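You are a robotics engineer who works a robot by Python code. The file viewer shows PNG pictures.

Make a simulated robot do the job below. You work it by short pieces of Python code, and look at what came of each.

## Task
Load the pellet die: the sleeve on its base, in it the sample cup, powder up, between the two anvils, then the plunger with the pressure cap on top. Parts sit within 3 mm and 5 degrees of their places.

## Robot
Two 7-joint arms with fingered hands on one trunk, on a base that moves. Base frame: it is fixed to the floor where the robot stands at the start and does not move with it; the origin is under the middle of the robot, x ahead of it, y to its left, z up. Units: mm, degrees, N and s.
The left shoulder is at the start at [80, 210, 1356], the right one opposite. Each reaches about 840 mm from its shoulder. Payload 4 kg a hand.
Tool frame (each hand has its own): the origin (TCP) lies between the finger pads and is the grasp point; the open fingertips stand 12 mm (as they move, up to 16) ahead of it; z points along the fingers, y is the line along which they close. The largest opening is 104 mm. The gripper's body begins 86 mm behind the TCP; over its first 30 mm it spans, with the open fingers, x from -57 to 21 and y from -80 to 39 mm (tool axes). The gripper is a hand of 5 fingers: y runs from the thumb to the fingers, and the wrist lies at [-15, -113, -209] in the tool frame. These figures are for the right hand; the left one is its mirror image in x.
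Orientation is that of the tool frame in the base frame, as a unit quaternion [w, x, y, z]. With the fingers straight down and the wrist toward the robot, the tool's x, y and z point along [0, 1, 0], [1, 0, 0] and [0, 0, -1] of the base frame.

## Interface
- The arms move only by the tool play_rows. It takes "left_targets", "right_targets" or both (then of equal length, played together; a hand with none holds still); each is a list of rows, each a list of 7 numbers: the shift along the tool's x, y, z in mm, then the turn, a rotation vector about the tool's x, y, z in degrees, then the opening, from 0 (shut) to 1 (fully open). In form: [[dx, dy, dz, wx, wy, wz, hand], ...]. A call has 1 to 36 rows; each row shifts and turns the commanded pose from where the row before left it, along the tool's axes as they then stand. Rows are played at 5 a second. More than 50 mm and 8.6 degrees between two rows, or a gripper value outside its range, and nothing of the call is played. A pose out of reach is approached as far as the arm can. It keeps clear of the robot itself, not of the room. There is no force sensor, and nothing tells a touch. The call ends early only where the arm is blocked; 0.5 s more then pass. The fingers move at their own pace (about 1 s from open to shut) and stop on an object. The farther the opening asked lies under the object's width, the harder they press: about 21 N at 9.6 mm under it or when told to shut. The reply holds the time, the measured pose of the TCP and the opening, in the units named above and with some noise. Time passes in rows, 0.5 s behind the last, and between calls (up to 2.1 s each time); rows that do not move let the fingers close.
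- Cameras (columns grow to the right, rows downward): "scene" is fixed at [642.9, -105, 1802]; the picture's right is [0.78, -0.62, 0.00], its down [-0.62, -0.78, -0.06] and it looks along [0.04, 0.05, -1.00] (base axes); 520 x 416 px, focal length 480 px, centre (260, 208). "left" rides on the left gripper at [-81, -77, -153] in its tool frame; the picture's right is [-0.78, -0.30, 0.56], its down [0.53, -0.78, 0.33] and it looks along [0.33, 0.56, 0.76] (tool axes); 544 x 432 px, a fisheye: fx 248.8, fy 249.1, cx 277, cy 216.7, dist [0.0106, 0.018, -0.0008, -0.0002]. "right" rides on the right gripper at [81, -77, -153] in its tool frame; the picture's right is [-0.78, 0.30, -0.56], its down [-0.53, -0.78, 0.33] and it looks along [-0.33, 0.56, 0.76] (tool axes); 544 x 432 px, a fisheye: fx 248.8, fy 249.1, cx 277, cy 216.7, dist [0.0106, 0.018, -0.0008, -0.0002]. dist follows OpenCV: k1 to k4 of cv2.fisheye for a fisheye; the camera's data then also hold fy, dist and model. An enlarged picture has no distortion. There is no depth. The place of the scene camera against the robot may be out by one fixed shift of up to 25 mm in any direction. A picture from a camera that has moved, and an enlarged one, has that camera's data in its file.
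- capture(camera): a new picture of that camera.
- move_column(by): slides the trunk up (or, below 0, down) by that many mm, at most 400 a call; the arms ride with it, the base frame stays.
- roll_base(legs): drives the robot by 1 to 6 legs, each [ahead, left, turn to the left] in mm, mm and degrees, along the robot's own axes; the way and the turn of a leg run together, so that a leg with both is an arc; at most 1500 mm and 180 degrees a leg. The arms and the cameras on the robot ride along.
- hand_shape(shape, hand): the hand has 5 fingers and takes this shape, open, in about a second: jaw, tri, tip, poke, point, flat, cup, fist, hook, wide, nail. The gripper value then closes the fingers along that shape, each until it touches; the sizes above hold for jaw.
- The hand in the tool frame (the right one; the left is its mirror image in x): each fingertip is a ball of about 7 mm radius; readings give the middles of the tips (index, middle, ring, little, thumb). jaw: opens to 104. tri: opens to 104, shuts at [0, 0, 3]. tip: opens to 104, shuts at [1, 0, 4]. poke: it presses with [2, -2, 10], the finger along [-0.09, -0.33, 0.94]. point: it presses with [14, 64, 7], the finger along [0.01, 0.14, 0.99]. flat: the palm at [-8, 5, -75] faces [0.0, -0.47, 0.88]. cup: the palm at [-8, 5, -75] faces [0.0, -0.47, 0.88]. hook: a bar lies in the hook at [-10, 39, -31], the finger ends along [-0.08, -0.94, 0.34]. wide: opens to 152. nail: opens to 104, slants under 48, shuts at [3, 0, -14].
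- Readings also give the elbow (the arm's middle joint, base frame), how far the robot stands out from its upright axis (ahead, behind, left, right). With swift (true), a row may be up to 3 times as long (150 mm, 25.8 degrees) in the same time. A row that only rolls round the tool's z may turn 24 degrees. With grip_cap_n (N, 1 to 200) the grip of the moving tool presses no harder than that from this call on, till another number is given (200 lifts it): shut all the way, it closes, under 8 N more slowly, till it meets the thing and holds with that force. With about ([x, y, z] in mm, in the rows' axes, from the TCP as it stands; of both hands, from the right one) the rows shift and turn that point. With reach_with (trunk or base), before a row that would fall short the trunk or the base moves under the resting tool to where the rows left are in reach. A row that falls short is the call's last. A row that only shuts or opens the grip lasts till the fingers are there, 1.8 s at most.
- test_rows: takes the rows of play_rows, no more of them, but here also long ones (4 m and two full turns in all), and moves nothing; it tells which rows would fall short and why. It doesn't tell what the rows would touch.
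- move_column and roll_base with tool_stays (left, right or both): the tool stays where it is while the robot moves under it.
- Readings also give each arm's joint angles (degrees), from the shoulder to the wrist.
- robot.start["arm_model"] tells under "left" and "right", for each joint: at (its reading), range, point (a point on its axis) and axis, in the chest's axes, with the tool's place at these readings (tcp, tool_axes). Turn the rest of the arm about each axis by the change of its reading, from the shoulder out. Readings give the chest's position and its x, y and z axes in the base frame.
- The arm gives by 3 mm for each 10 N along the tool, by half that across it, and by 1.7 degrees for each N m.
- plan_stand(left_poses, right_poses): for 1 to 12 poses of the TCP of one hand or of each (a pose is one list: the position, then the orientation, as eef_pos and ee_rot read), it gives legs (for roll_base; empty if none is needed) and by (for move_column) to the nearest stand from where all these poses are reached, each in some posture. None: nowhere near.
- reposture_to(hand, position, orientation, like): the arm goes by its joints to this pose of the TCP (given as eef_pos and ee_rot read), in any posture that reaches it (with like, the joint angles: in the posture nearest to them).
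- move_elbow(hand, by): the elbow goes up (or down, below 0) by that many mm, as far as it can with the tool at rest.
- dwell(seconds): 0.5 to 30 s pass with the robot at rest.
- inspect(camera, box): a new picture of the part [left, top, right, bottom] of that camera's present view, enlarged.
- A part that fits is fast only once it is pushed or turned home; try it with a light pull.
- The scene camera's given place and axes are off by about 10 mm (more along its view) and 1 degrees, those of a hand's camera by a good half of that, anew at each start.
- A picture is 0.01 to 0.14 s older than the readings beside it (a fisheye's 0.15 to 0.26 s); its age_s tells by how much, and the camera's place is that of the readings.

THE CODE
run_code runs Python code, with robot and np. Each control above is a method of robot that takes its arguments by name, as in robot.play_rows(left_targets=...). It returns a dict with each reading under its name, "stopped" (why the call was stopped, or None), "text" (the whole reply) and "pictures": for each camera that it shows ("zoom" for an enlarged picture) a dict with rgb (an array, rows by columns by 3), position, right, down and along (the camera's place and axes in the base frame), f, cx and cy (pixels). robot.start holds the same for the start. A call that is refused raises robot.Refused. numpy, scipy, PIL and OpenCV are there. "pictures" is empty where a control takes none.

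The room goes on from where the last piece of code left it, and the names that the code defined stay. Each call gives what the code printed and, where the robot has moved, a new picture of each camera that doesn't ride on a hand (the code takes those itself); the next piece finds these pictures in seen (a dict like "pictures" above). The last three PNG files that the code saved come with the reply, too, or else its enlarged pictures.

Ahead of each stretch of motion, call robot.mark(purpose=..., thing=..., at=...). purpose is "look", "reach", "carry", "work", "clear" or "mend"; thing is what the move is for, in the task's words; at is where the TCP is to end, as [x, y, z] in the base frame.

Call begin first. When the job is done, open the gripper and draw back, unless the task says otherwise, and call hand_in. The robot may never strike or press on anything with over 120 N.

Request:
begin()

```text
The code runs in /workdir/runs/start0.
time_s: 0.0
left_eef_pos: [500.8, 163.8, 1186.7]
left_ee_rot: [-0.001, 0.707, 0.707, 0.0]
left_opening: 103.7
left_shape: jaw
left_fingertips: [[-6.8, 58.0, 2.8], [10.9, 59.5, 4.1], [27.8, 60.2, -0.2], [43.1, 56.6, -19.0], [-0.6, -59.6, 2.8]]
left_joint angles: [-14.0, 42.8, 9.7, 110.7, -10.4, -115.4, -3.1]
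left_elbow: [263.3, 162.4, 1124.8]
right_eef_pos: [446.7, -227.6, 1134.6]
right_ee_rot: [0.0, 0.708, 0.707, -0.001]
right_opening: 103.5
right_shape: jaw
right_fingertips: [[6.1, 57.7, 3.4], [-11.3, 58.8, 3.6], [-27.9, 59.0, -0.3], [-43.6, 56.8, -19.4], [-0.4, -59.4, 2.2]]
right_joint angles: [16.6, 26.5, -10.6, 122.8, 8.6, -111.5, 0.3]
right_elbow: [192.0, -247.9, 1076.4]
trunk travel left (down, up): [-731.0, 109.0]
robot x, y, heading: [0.1, -2.3, -0.1]
stands out: [576.0, 270.0, 288.0, 298.0]
chest position: [3.5, -0.1, 1355.1]
chest axes: [[1.0, 0.0, -0.0024], [0.0, 1.0, 0.0003], [0.0024, -0.0003, 1.0]]
at 0 s; pictures: scene
```

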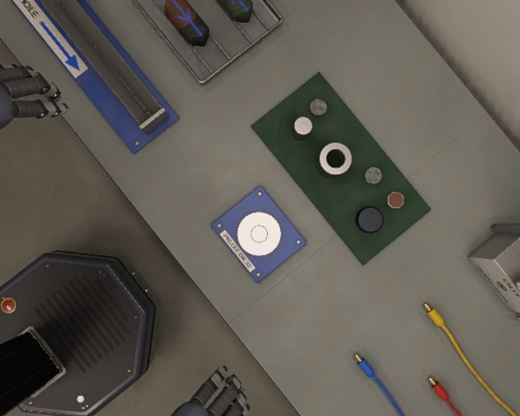

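```python
import numpy as np
from PIL import Image
print(robot.start.keys())
for k,v in robot.start.items():
    if k not in('pictures','text'): print(k, v)
p=robot.start['pictures']['scene']
print({k:v for k,v in p.items() if k!='rgb'})
z1=robot.inspect(camera='scene', box=[280,85,370,185])
z2=robot.inspect(camera='scene', box=[335,150,425,245])
z3=robot.inspect(camera='scene', box=[205,180,315,290])
print(z1['text']); print({k:v for k,v in z1['pictures']['zoom'].items() if k!='rgb'}, z1['pictures']['zoom']['rgb'].shape)
```

```text
dict_keys(['stopped', 'text', 'time_s', 'left_eef_pos', 'left_ee_rot', 'left_opening', 'left_shape', 'left_fingertips', 'left_joint angles', 'left_elbow', 'right_eef_pos', 'right_ee_rot', 'right_opening', 'right_shape', 'right_fingertips', 'right_joint angles', 'right_elbow', 'trunk travel left (down, up)', 'robot x, y, heading', 'stands out', 'chest position', 'chest axes', 'pictures', 'arm_model'])
stopped None
time_s 0.0
left_eef_pos [500.8, 163.8, 1186.7]
left_ee_rot [-0.001, 0.707, 0.707, 0.0]
left_opening 103.7
left_shape jaw
left_fingertips [[-6.8, 58.0, 2.8], [10.9, 59.5, 4.1], [27.8, 60.2, -0.2], [43.1, 56.6, -19.0], [-0.6, -59.6, 2.8]]
left_joint angles [-14.0, 42.8, 9.7, 110.7, -10.4, -115.4, -3.1]
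left_elbow [263.3, 162.4, 1124.8]
right_eef_pos [446.7, -227.6, 1134.6]
right_ee_rot [0.0, 0.708, 0.707, -0.001]
right_opening 103.5
right_shape jaw
right_fingertips [[6.1, 57.7, 3.4], [-11.3, 58.8, 3.6], [-27.9, 59.0, -0.3], [-43.6, 56.8, -19.4], [-0.4, -59.4, 2.2]]
right_joint angles [16.6, 26.5, -10.6, 122.8, 8.6, -111.5, 0.3]
right_elbow [192.0, -247.9, 1076.4]
trunk travel left (down, up) [-731.0, 109.0]
robot x, y, heading [0.1, -2.3, -0.1]
stands out [576.0, 270.0, 288.0, 298.0]
chest position [3.5, -0.1, 1355.1]
chest axes [[1.0, 0.0, -0.0024], [0.0, 1.0, 0.0003], [0.0024, -0.0003, 1.0]]
arm_model {'left': {'at': [-14.02, 42.84, 9.75, 110.71, -10.41, -115.43, -3.05], 'range': [[-107.0, 107.0], [-66.0, 124.0], [-147.0, 147.0], [2.0, 147.0], [-164.0, 164.0], [-115.0, 115.0], [-172.0, 172.0]], 'point': [[76.5, 210.4, 70.2], [76.7, 210.4, 0.2], [136.2, 195.6, -65.6], [260.3, 161.2, -232.7], [286.8, 169.0, -138.6], [380.3, 178.8, 42.4], [422.7, 178.8, -13.3]], 'axis': [[-0.0024, 0.0003, 1.0], [-0.2422, -0.9702, -0.0003], [-0.6615, 0.1649, 0.7316], [-0.1186, -0.9862, 0.1151], [-0.4587, -0.0484, -0.8873], [0.0426, -0.9986, 0.0325], [-0.6047, 0.0001, 0.7965]], 'slides': [False, False, False, False, False, False, False], 'tcp': [494.6, 163.8, -166.4], 'tool_axes': [[-0.0002, 1.0, -0.0003], [1.0, 0.0002, 0.0036], [0.0036, -0.0003, -1.0]]}, 'right': {'at': [16.63, 26.46, -10.6, 122.78, 8.64, -111.45, 0.35], 'range': [[-107.0, 107.0], [-66.0, 124.0], [-147.0, 147.0], [2.0, 147.0], [-164.0, 164.0], [-115.0, 115.0], [-172.0, 172.0]], 'point': [[76.5, -209.6, 70.4], [76.7, -209.6, 0.4], [115.3, -221.1, -80.1], [187.5, -246.4, -276.7], [220.5, -242.9, -184.4], [326.6, -241.7, -10.2], [368.9, -241.7, -65.9]], 'axis': [[0.0024, -0.0003, -1.0], [-0.2862, -0.9582, -0.0004], [0.4291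, -0.1278, -0.8942], [-0.1237, -0.9889, 0.082], [0.52, 0.0058, 0.8542], [0.0048, -1.0, 0.0039], [0.6049, -0.0002, -0.7963]], 'slides': [False, False, False, False, False, False, False], 'tcp': [440.9, -226.8, -219.0], 'tool_axes': [[0.0001, 1.0, -0.0002], [1.0, -0.0001, 0.0038], [0.0038, -0.0002, -1.0]]}}
{'position': array([ 642.9, -105. , 1802. ]), 'right': array([ 0.7834, -0.6215,  0.    ]), 'down': array([-0.6203, -0.7819, -0.0626]), 'along': array([ 0.0389,  0.0491, -0.998 ]), 'f': 480.5, 'cx': 260.0, 'cy': 208.0, 'age_s': 0.042}
4.16 times; it has an f, cx and cy of its own
{'position': array([ 642.9, -105. , 1802. ]), 'right': array([ 0.7834, -0.6215,  0.    ]), 'down': array([-0.6203, -0.7819, -0.0626]), 'along': array([ 0.0389,  0.0491, -0.998 ]), 'f': 1999.0, 'cx': -10.4, 'cy': 511.7, 'age_s': 0.042} (416, 520, 3)
at 0 s; pictures: 002_zoom.png, 003_zoom.png, 004_zoom.png
```

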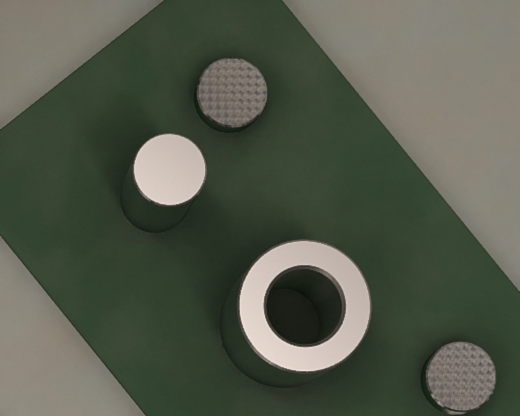

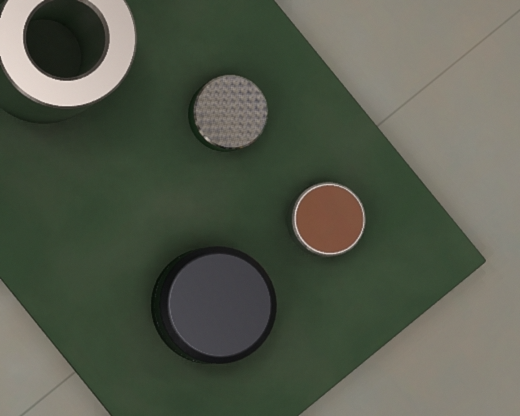

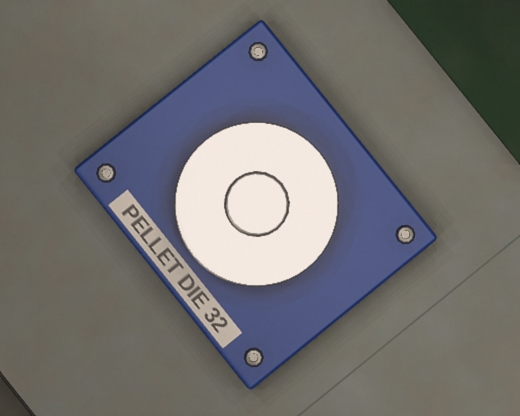

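```python
L=robot.capture(camera='left'); R=robot.capture(camera='right')
L0=L['pictures']['left']; R0=R['pictures']['right']
for p in (L0,R0): print({k:v for k,v in p.items() if k!='rgb'})
Image.fromarray(L0['rgb']).resize((1088,864),Image.LANCZOS).save('L0.png')
Image.fromarray(R0['rgb']).resize((1088,864),Image.LANCZOS).save('R0.png')
S0=robot.start['pictures']['scene']
Image.fromarray(S0['rgb']).resize((1040,832),Image.LANCZOS).save('S0.png')
```

```text
{'position': array([ 422.5,   81.1, 1340.1]), 'right': array([-0.2962, -0.7766, -0.556 ]), 'down': array([-0.7779,  0.534 , -0.3315]), 'along': array([ 0.5542,  0.3343, -0.7623]), 'f': 248.8, 'cx': 277.0, 'cy': 216.7, 'fy': 249.1, 'dist': array([ 0.0106,  0.018 , -0.0008, -0.0002]), 'model': 'fisheye', 'age_s': 0.221}
{'position': array([ 368.4, -145.3, 1286.3]), 'right': array([ 0.297 , -0.7752,  0.5576]), 'down': array([-0.7769, -0.5357, -0.3309]), 'along': array([ 0.5553, -0.335 , -0.7613]), 'f': 248.8, 'cx': 277.0, 'cy': 216.7, 'fy': 249.1, 'dist': array([ 0.0106,  0.018 , -0.0008, -0.0002]), 'model': 'fisheye', 'age_s': 0.229}
at 0 s; pictures: L0.png, R0.png, S0.png
```

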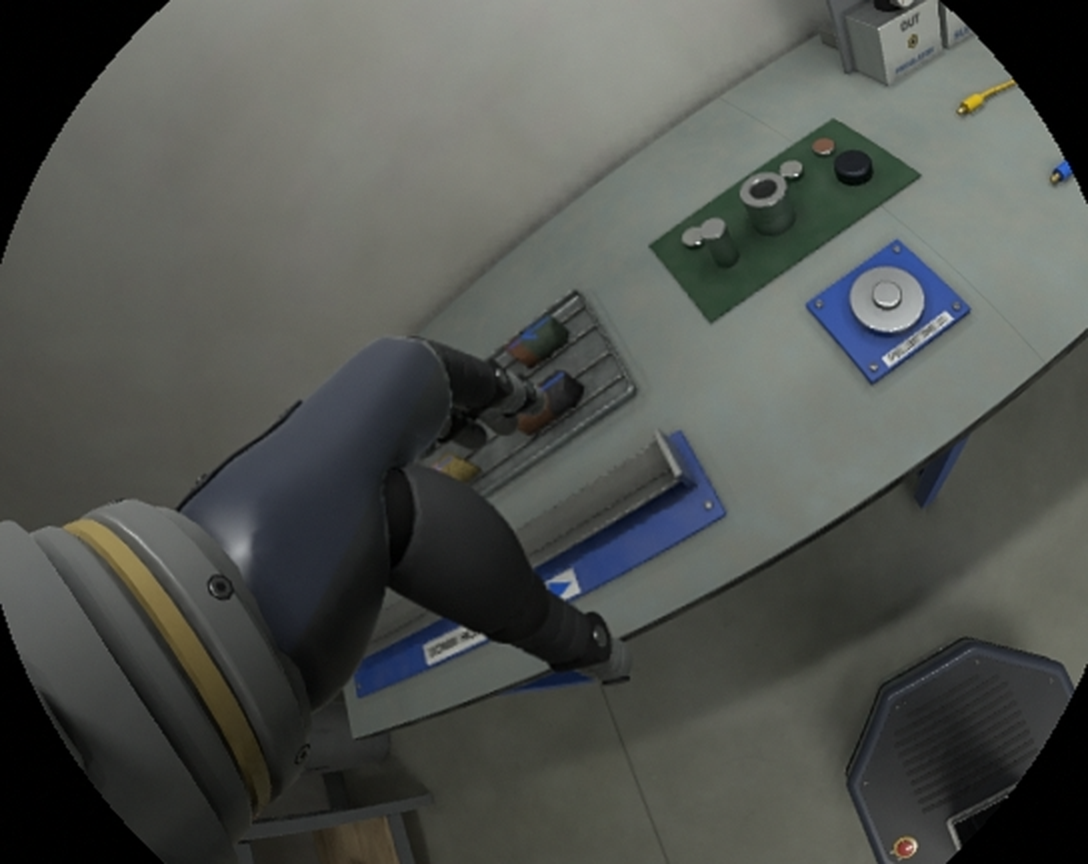

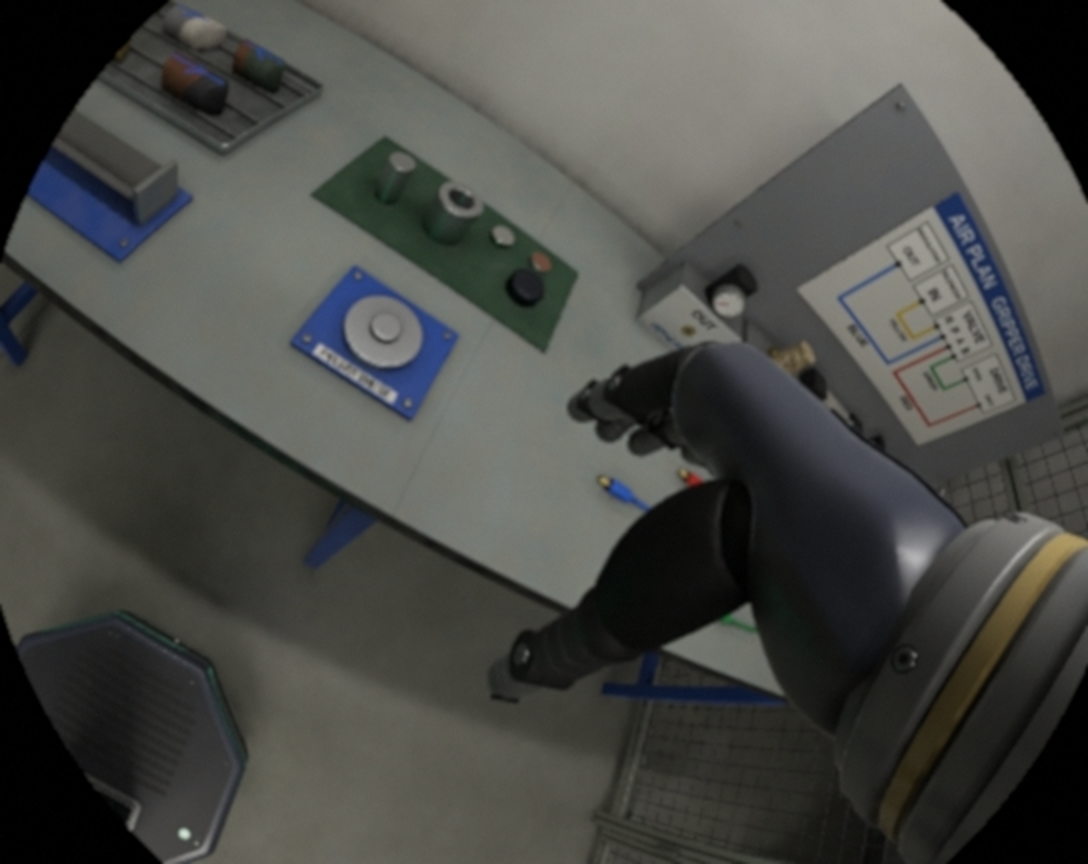

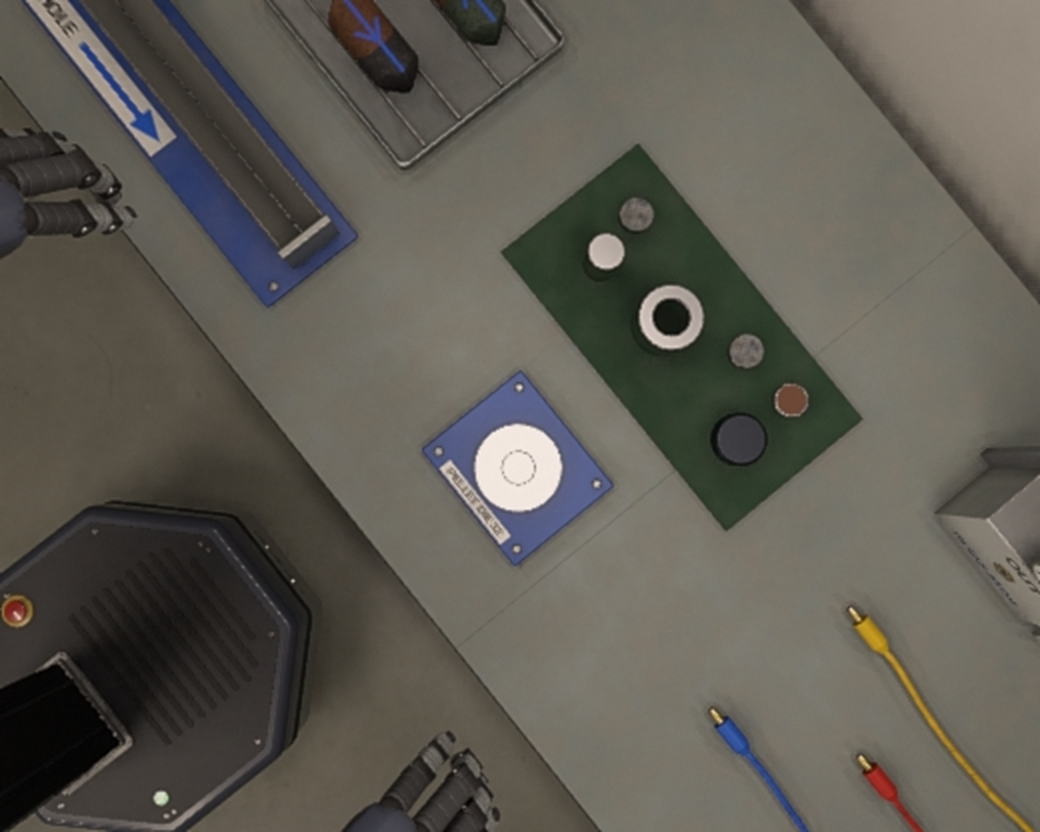

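```python
Z={}
def zoom(name,cam,box,scale=2):
    r=robot.inspect(camera=cam,box=box); p=r['pictures']['zoom']; Z[name]=p
    im=Image.fromarray(p['rgb']); im.resize((im.width*scale,im.height*scale),Image.LANCZOS).save(name+'.png')
    print(name,r['text'].split('\n')[0],p['rgb'].shape,{k:v for k,v in p.items() if k!='rgb'})
    return p
zoom('La','left',[325,55,465,165]); zoom('Ra','right',[155,65,295,175]); zoom('Lb','left',[398,112,492,195])
```

```text
La 2.40 times; it has an f, cx and cy of its own (544, 544, 3) {'position': array([ 422.5,   81.1, 1340.1]), 'right': array([-0.2962, -0.7766, -0.556 ]), 'down': array([-0.7779,  0.534 , -0.3315]), 'along': array([ 0.5542,  0.3343, -0.7623]), 'f': 596.2, 'cx': -118.4, 'cy': 619.8, 'age_s': 0.221}
Ra 3.15 times; it has an f, cx and cy of its own (544, 544, 3) {'position': array([ 368.4, -145.3, 1286.3]), 'right': array([ 0.297 , -0.7752,  0.5576]), 'down': array([-0.7769, -0.5357, -0.3309]), 'along': array([ 0.5553, -0.335 , -0.7613]), 'f': 784.5, 'cx': 479.2, 'cy': 635.9, 'age_s': 0.229}
Lb 3.11 times; it has an f, cx and cy of its own (544, 544, 3) {'position': array([ 422.5,   81.1, 1340.1]), 'right': array([-0.2962, -0.7766, -0.556 ]), 'down': array([-0.7779,  0.534 , -0.3315]), 'along': array([ 0.5542,  0.3343, -0.7623]), 'f': 774.9, 'cx': -409.3, 'cy': 540.3, 'age_s': 0.221}
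at 0 s; pictures: La.png, Ra.png, Lb.png
```

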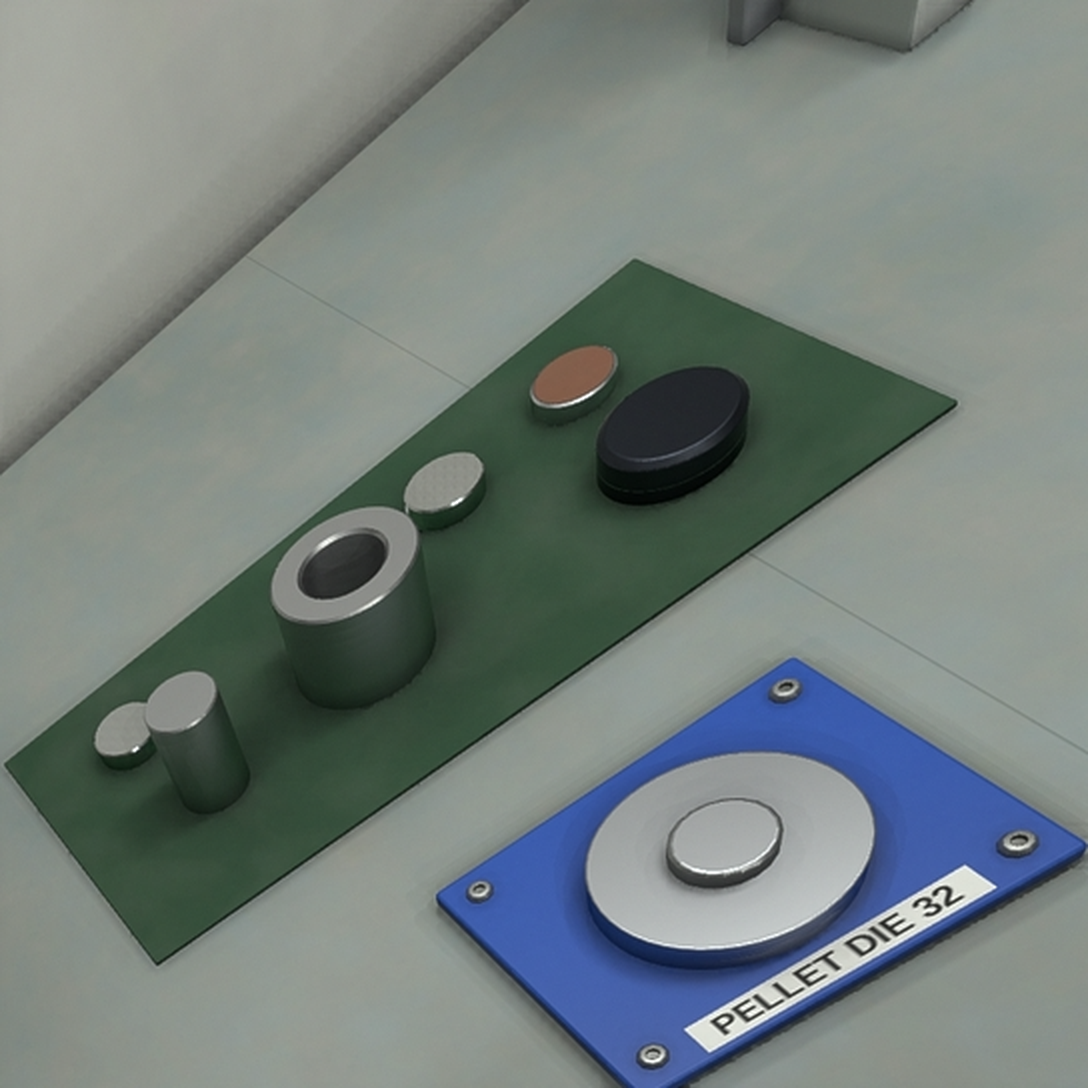

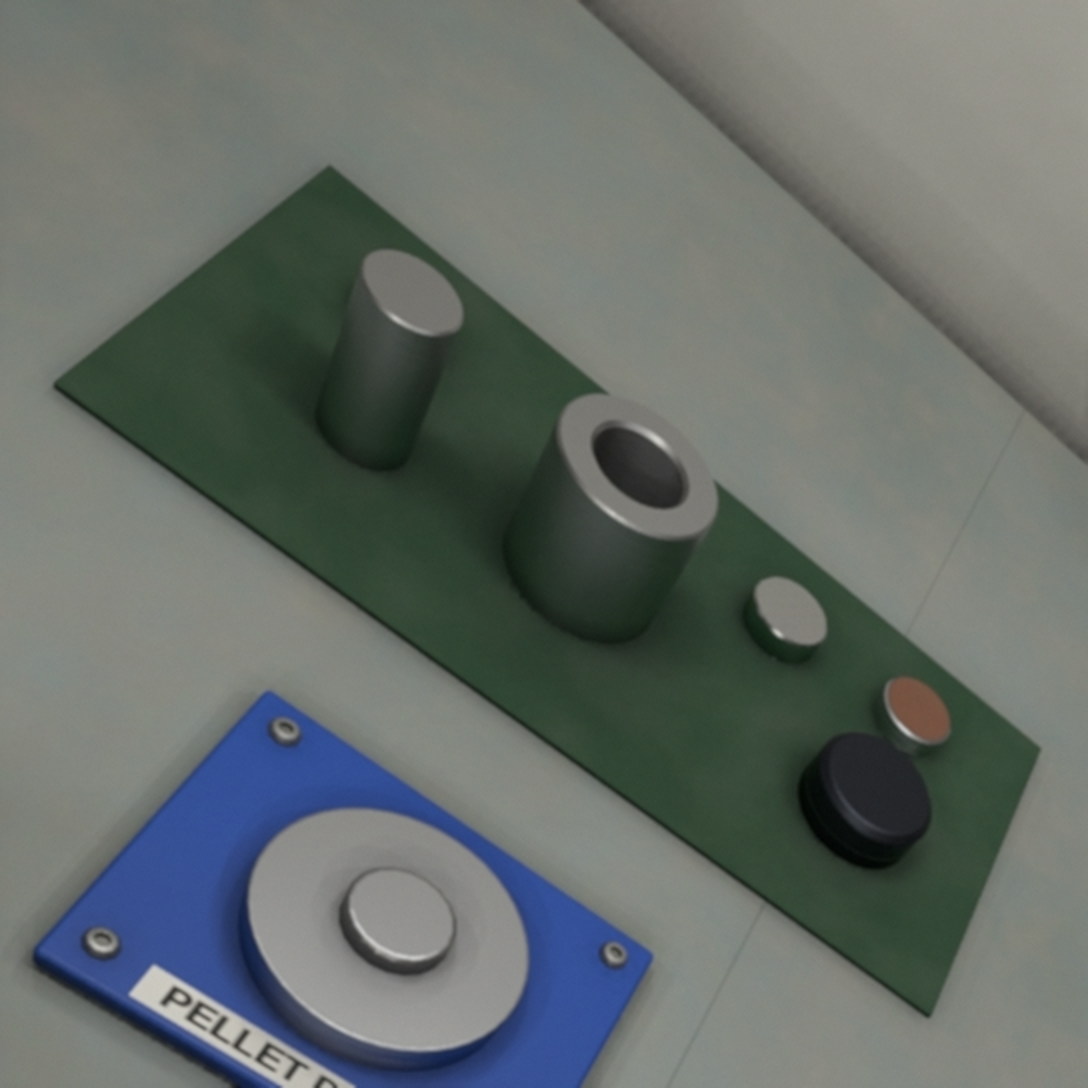

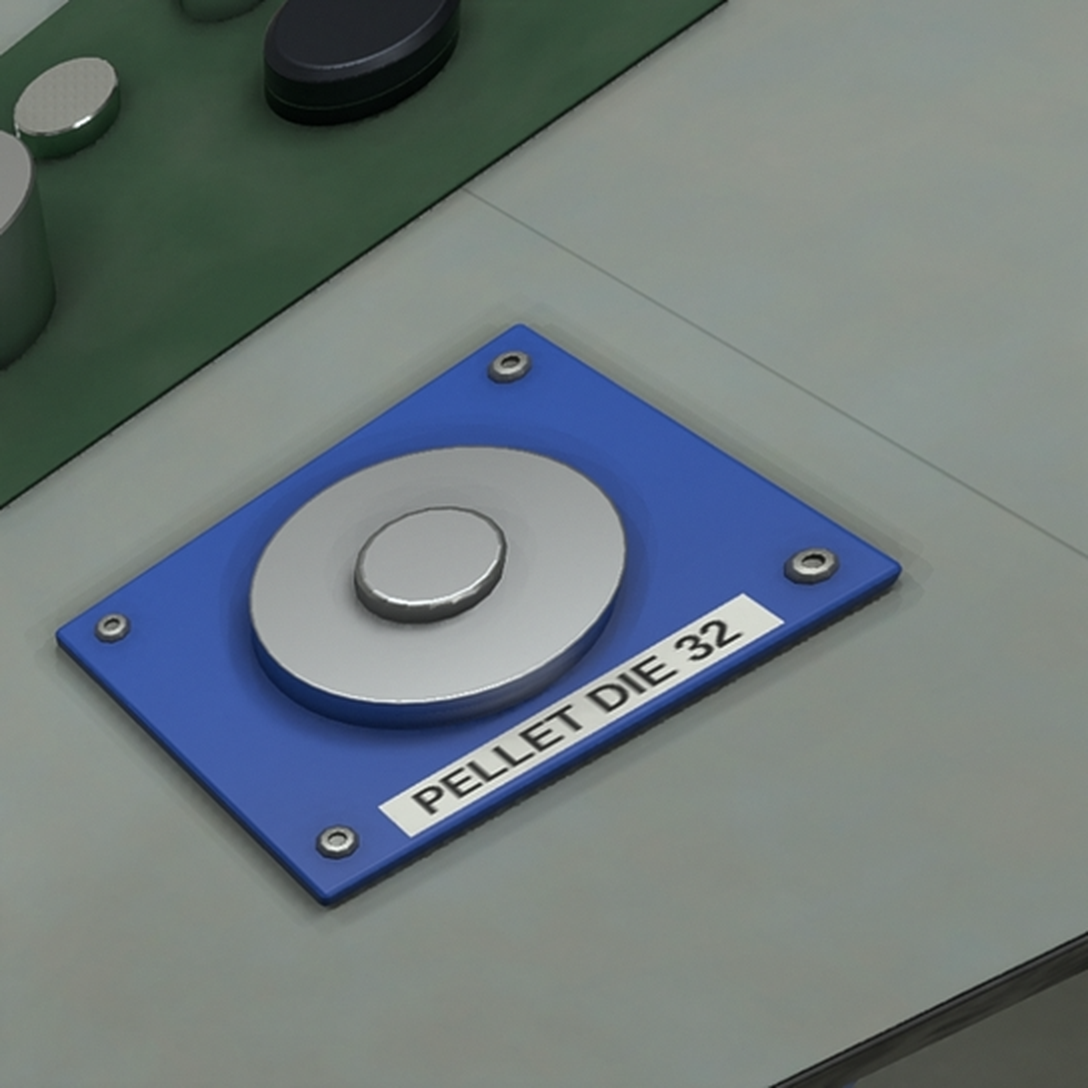

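```python
from scipy.spatial.transform import Rotation as Rot
from scipy.optimize import least_squares
import cv2
np.set_printoptions(precision=2,suppress=True,linewidth=160)
def camR(p):
    M=np.array([p['right'],p['down'],p['along']]).T
    u,s,vt=np.linalg.svd(M); return u@vt
def proj(p,X,R=None,c=None):
    R=camR(p) if R is None else R; c=p['position'] if c is None else c
    q=(np.atleast_2d(X)-c)@R
    if p.get('model')=='fisheye':
        r=np.hypot(q[:,0],q[:,1]); th=np.arctan2(r,q[:,2]); k=p['dist']
        td=th*(1+k[0]*th**2+k[1]*th**4+k[2]*th**6+k[3]*th**8)
        return np.c_[p['f']*td*q[:,0]/r+p['cx'],p['fy']*td*q[:,1]/r+p['cy']]
    return np.c_[p['f']*q[:,0]/q[:,2]+p['cx'],p['f']*q[:,1]/q[:,2]+p['cy']]
def ray(p,uv,R=None):
    R=camR(p) if R is None else R
    d=R@np.array([(uv[0]-p['cx'])/p['f'],(uv[1]-p['cy'])/p['f'],1]); return d/np.linalg.norm(d)
def tri(obs):
    A=np.zeros((3,3));b=np.zeros(3)
    for p,uv in obs:
        d=ray(p,uv); P=np.eye(3)-np.outer(d,d); A+=P; b+=P@p['position']
    X=np.linalg.solve(A,b)
    return X,[round(float(np.linalg.norm(np.cross(X-p['position'],ray(p,uv)))),1) for p,uv in obs]
Z['S0']=S0
pts={'A':{'La':(635,259),'Ra':(1040,748),'S0':(861,419)},
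'B':{'La':(957,403),'Ra':(930,1015),'S0':(727,529)},
'C':{'La':(158,963),'Ra':(54,385),'S0':(502,251)},
'D':{'La':(5,765),'Ra':(330,166),'S0':(638,144)},
's1':{'La':(480,889),'Ra':(285,730),'S0':(519,387)},
's2':{'La':(785,688),'Ra':(614,953),'S0':(597,484)},
's3':{'La':(652,1055),'Ra':(101,940),'S0':(438,451)},
'boss':{'La':(726,837),'Ra':(401,915),'S0':(518,467)},
'sleeve':{'La':(346,565),'Ra':(638,465),'S0':(671,317)},
'plunger':{'La':(181,700),'Ra':(413,292),'S0':(606,251)},
'anv1':{'La':(445,483),'Ra':(790,611),'S0':(747,351)},
'cup':{'La':(574,376),'Ra':(917,709),'S0':(791,400)},
'cap':{'La':(673,414),'Ra':(875,785),'S0':(741,439)},
}
for n,o in pts.items():
    ob=[(Z[k],np.array(v)/2) for k,v in o.items()]
    print(n,*tri(ob[:2]),'| all',*tri(ob))
```

```text
A [ 952.74 -283.95  851.13] [2.2, 2.2] | all [ 938.82 -274.64  862.55] [3.2, 5.9, 5.9]
B [ 785.74 -289.21  846.41] [1.6, 1.6] | all [ 768.69 -275.49  866.01] [3.7, 7.3, 5.9]
C [775.06  56.32 850.68] [4.9, 4.9] | all [768.39  63.62 859.85] [9.4, 10.9, 17.1]
D [944.29  59.06 851.85] [4.5, 4.5] | all [942.16  66.56 855.15] [9.3, 8.9, 15.6]
s1 [710.93 -57.33 856.33] [4.0, 4.0] | all [697.2  -49.71 875.64] [6.3, 11.3, 12.9]
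s2 [ 714.77 -175.89  854.31] [2.9, 2.9] | all [ 697.71 -164.75  877.38] [5.4, 9.5, 8.2]
s3 [614.23 -58.51 854.62] [3.9, 3.9] | all [599.99 -50.39 881.4 ] [7.1, 13.0, 13.6]
boss [ 663.23 -117.18  875.47] [3.2, 3.2] | all [ 648.68 -107.6   897.75] [5.6, 10.9, 10.8]
sleeve [849.24 -93.25 910.83] [3.0, 3.0] | all [843.44 -86.98 916.77] [5.4, 7.2, 10.6]
plunger [840.29 -11.75 914.38] [4.1, 4.1] | all [834.71  -4.9  920.5 ] [7.5, 8.9, 13.8]
anv1 [ 899.3  -162.39  864.2 ] [2.8, 2.8] | all [ 890.58 -155.61  872.42] [4.3, 6.7, 8.7]
cup [ 906.1  -225.47  861.54] [2.5, 2.5] | all [ 894.28 -217.45  872.04] [3.6, 6.3, 6.9]
cap [ 842.07 -223.3   872.54] [3.1, 3.1] | all [ 830.09 -214.9   884.23] [4.1, 6.6, 6.5]
at 0 s; pictures: none, as the robot has not moved
```

```python
LIVE={'left':L0,'right':R0,'scene':S0}
def zoom_at(name,cam,X,half,scale=2,live=None,save=True):
    p=(live or LIVE[cam]); uv=proj(p,np.array(X,float))[0]
    hx,hy=(half if hasattr(half,'__len__') else (half,half))
    H,W=p['rgb'].shape[:2]
    box=[int(max(0,uv[0]-hx)),int(max(0,uv[1]-hy)),int(min(W,uv[0]+hx)),int(min(H,uv[1]+hy))]
    r=robot.inspect(camera=cam,box=box); q=r['pictures']['zoom']; q['cam']=cam; Z[name]=q
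    if save:
        im=Image.fromarray(q['rgb']); im.resize((im.width*scale,im.height*scale),Image.LANCZOS).save(name+'.png')
    print(name,box,'f',q['f'],q['rgb'].shape)
    return q
zoom_at('L1','left',[880,-200,865],30)
zoom_at('R1','right',[880,-200,865],30)
zoom_at('L2','left',[860,-40,885],36)
```

```text
L1 [381, 51, 441, 111] f 1213.9 (544, 544, 3)
R1 [231, 99, 291, 159] f 1945.0 (544, 544, 3)
L2 [329, 76, 401, 148] f 1344.5 (544, 544, 3)
at 0 s; pictures: L1.png, R1.png, L2.png
```

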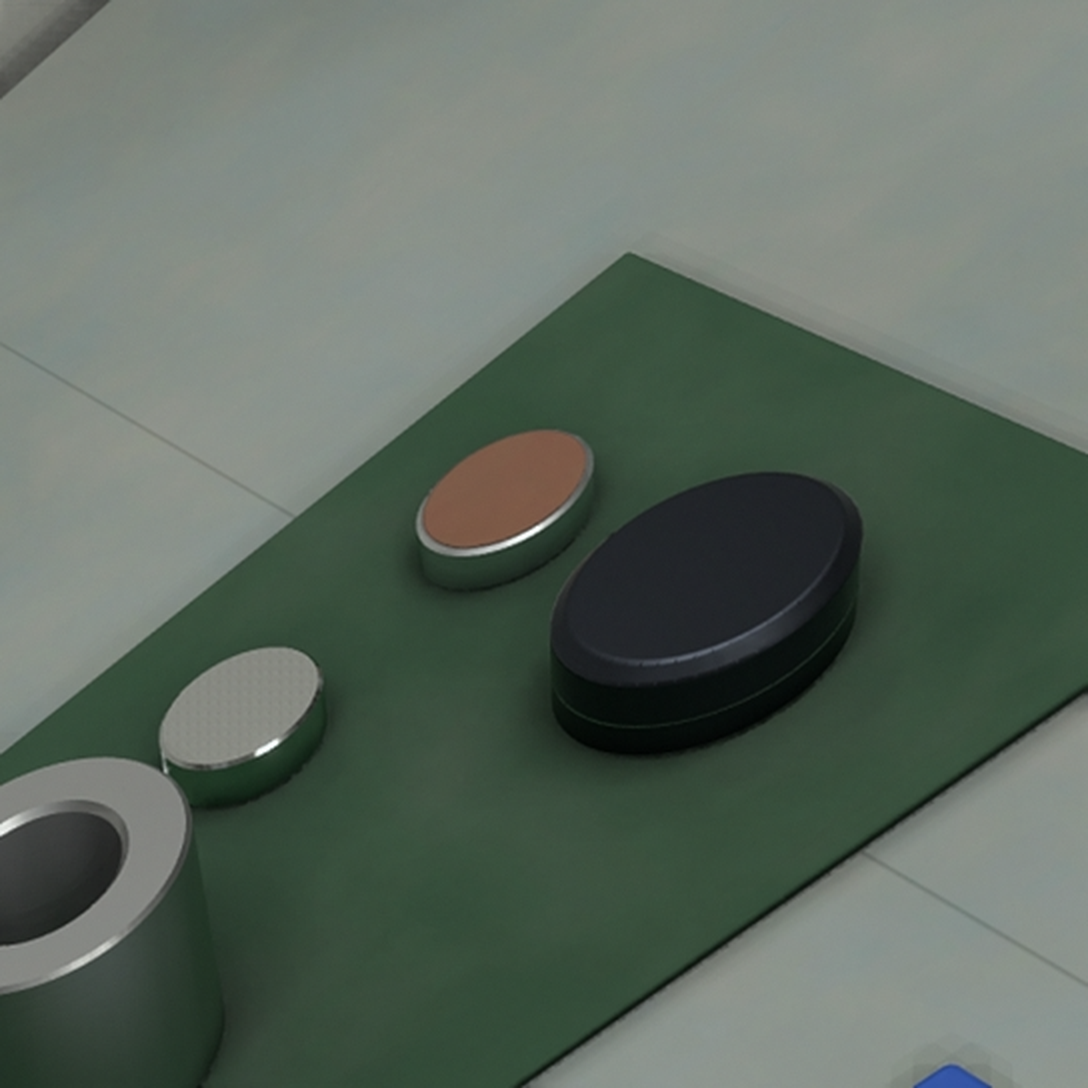

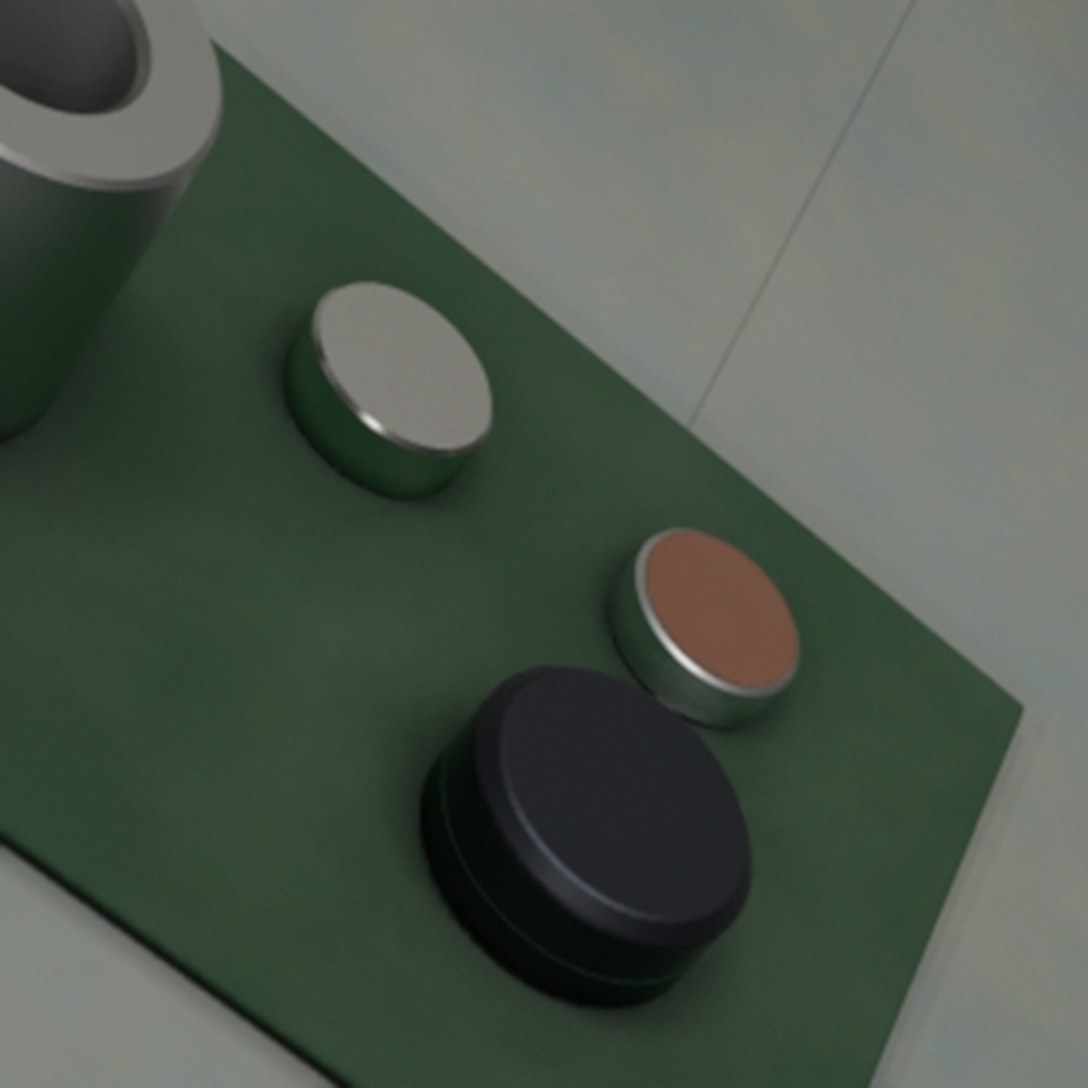

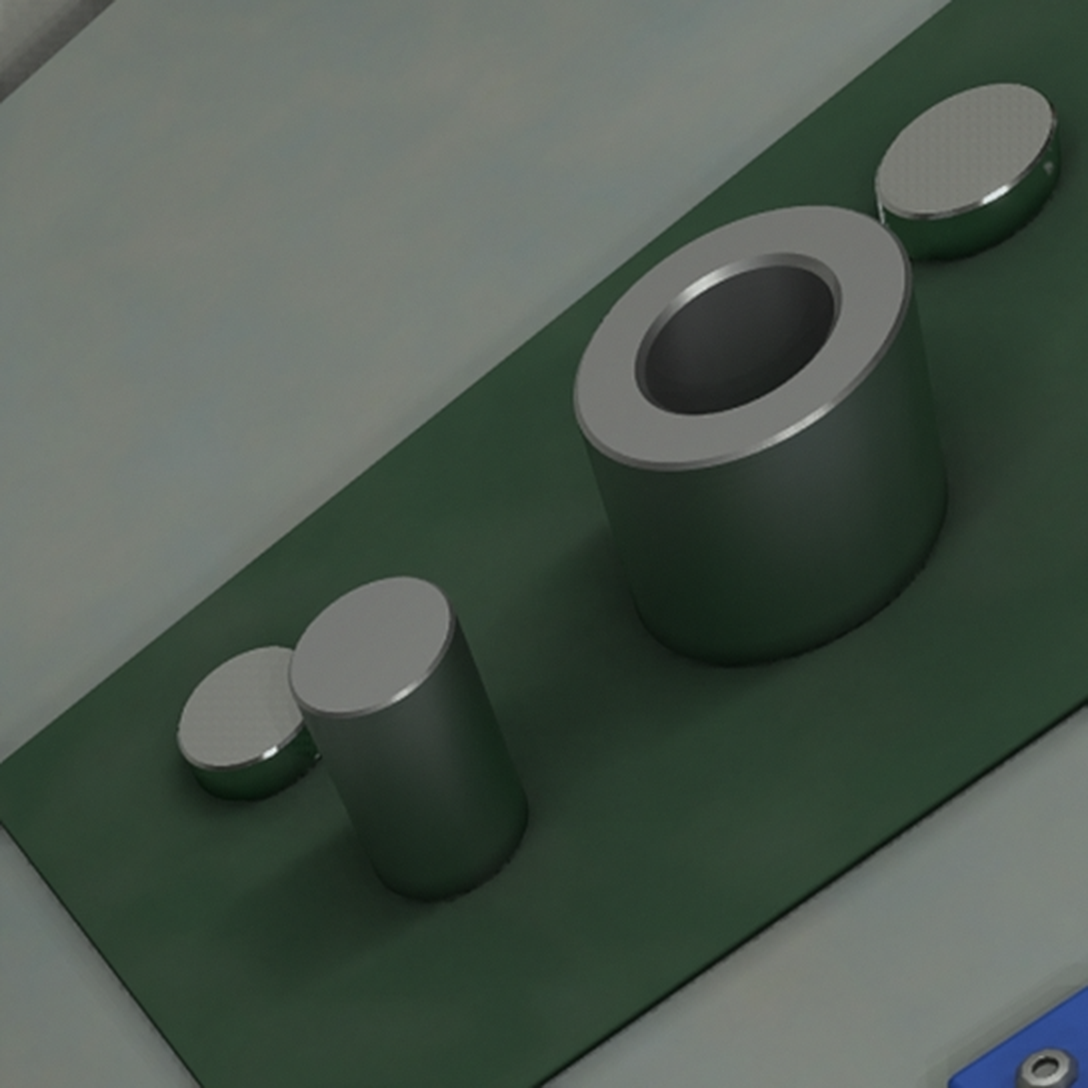

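```python
from scipy.ndimage import map_coordinates, gaussian_filter
from PIL import ImageDraw
for k in ('La','Lb'): Z[k]['cam']='left'
Z['Ra']['cam']='right'; Z['S0']['cam']='scene'
# first: point bundle with camera corrections
def corr(p,d):
    R=camR(p); return R@Rot.from_rotvec(np.radians(d[3:])).as_matrix(), p['position']+R@d[:3]
names=list(pts)
X0=np.array([tri([(Z[k],np.array(v)/2) for k,v in pts[n].items()][:2])[0] for n in names])
cams=['left','right','scene']
def res(v):
    D=dict(zip(cams,v[:18].reshape(3,6))); X=v[18:].reshape(-1,3); r=[]
    for n,x in zip(names,X):
        for k,uv in pts[n].items():
            R,c=corr(Z[k],D[Z[k]['cam']]); r+=list((proj(Z[k],x,R,c)[0]-np.array(uv)/2)/0.6)
    for c_,s in zip(cams,([3,3,3,.4,.4,.4],[3,3,3,.4,.4,.4],[15,15,20,.8,.8,.8])): r+=list(D[c_]/s)
    r+=list((X[:4,2]-X[:4,2].mean())/0.3)+list((X[4:7,2]-X[4:7,2].mean())/0.3)
    return np.array(r)
s=least_squares(res,np.r_[np.zeros(18),X0.ravel()])
print(s.cost); D=dict(zip(cams,s.x[:18].reshape(3,6))); print(D)
P0=dict(zip(names,s.x[18:].reshape(-1,3)))
for n in names: print(n,P0[n])
def hit(p,uv,z,d=None):
    R,c=corr(p,D[p['cam']] if d is None else d); dd=ray(p,uv,R); return c+dd*(z-c[2])/dd[2]
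zt=np.mean([P0[k][2] for k in 'ABCD'])
print('anv2',hit(S0,(636/2,214/2),P0['anv1'][2]))
print('table edge',hit(S0,(130/2,245/2),zt-2),hit(S0,(598/2,830/2),zt-2))
print('regulator box',hit(S0,(940/2,515/2),zt),'yellow plug',hit(S0,(850/2,608/2),zt))
for n,X in [('base',P0['boss']),('sleeve',P0['sleeve']),('plunger',P0['plunger']+[25,10,-20]),('cup',P0['cup']+[-25,25,0])]:
    R,c=corr(S0,D['scene']); uv=proj(S0,X,R,c)[0]
    q=robot.inspect(camera='scene',box=[int(uv[0]-43),int(uv[1]-35),int(uv[0]+44),int(uv[1]+35)])['pictures']['zoom']; q['cam']='scene'; Z['S_'+n]=q
    Image.fromarray(q['rgb']).resize((1040,832),Image.LANCZOS).save('S_'+n+'.png')
zoom_at('R2','right',[845,-50,885],42,save=False); zoom_at('R3','right',P0['boss'],40,save=False); zoom_at('L3','left',P0['boss'],35,save=False)
```

```text
16.741053197663767
{'left': array([-1.54,  2.48, -2.5 , -0.29,  0.16, -0.01]), 'right': array([ 1.39, -0.95,  2.98, -0.04, -0.18,  0.62]), 'scene': array([ 2.67,  2.59, 33.61, -0.36,  1.34, -0.49])}
A [ 953.81 -285.55  847.69]
B [ 782.78 -288.13  847.57]
C [777.65  57.1  847.62]
D [949.32  59.28 847.56]
s1 [710.19 -57.3  856.44]
s2 [ 712.06 -175.16  856.39]
s3 [612.77 -58.1  856.48]
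boss [ 661.68 -116.9   876.72]
sleeve [853.17 -94.39 906.69]
plunger [844.16 -12.07 910.49]
anv1 [ 902.23 -163.86  860.24]
cup [ 907.31 -226.86  858.58]
cap [ 842.54 -224.5   870.29]
anv2 [900.86   4.62 860.24]
table edge [499.43 281.07 845.61] [ 511.64 -432.08  845.61]
regulator box [ 954.53 -404.01  847.61] yellow plug [ 829.7  -418.79  847.61]
R2 [169, 54, 253, 138] f 1115.7 (544, 544, 3)
R3 [154, 122, 234, 202] f 1391.4 (544, 544, 3)
L3 [409, 113, 479, 183] f 1041.2 (544, 544, 3)
at 0 s; pictures: S_sleeve.png, S_plunger.png, S_cup.png
```

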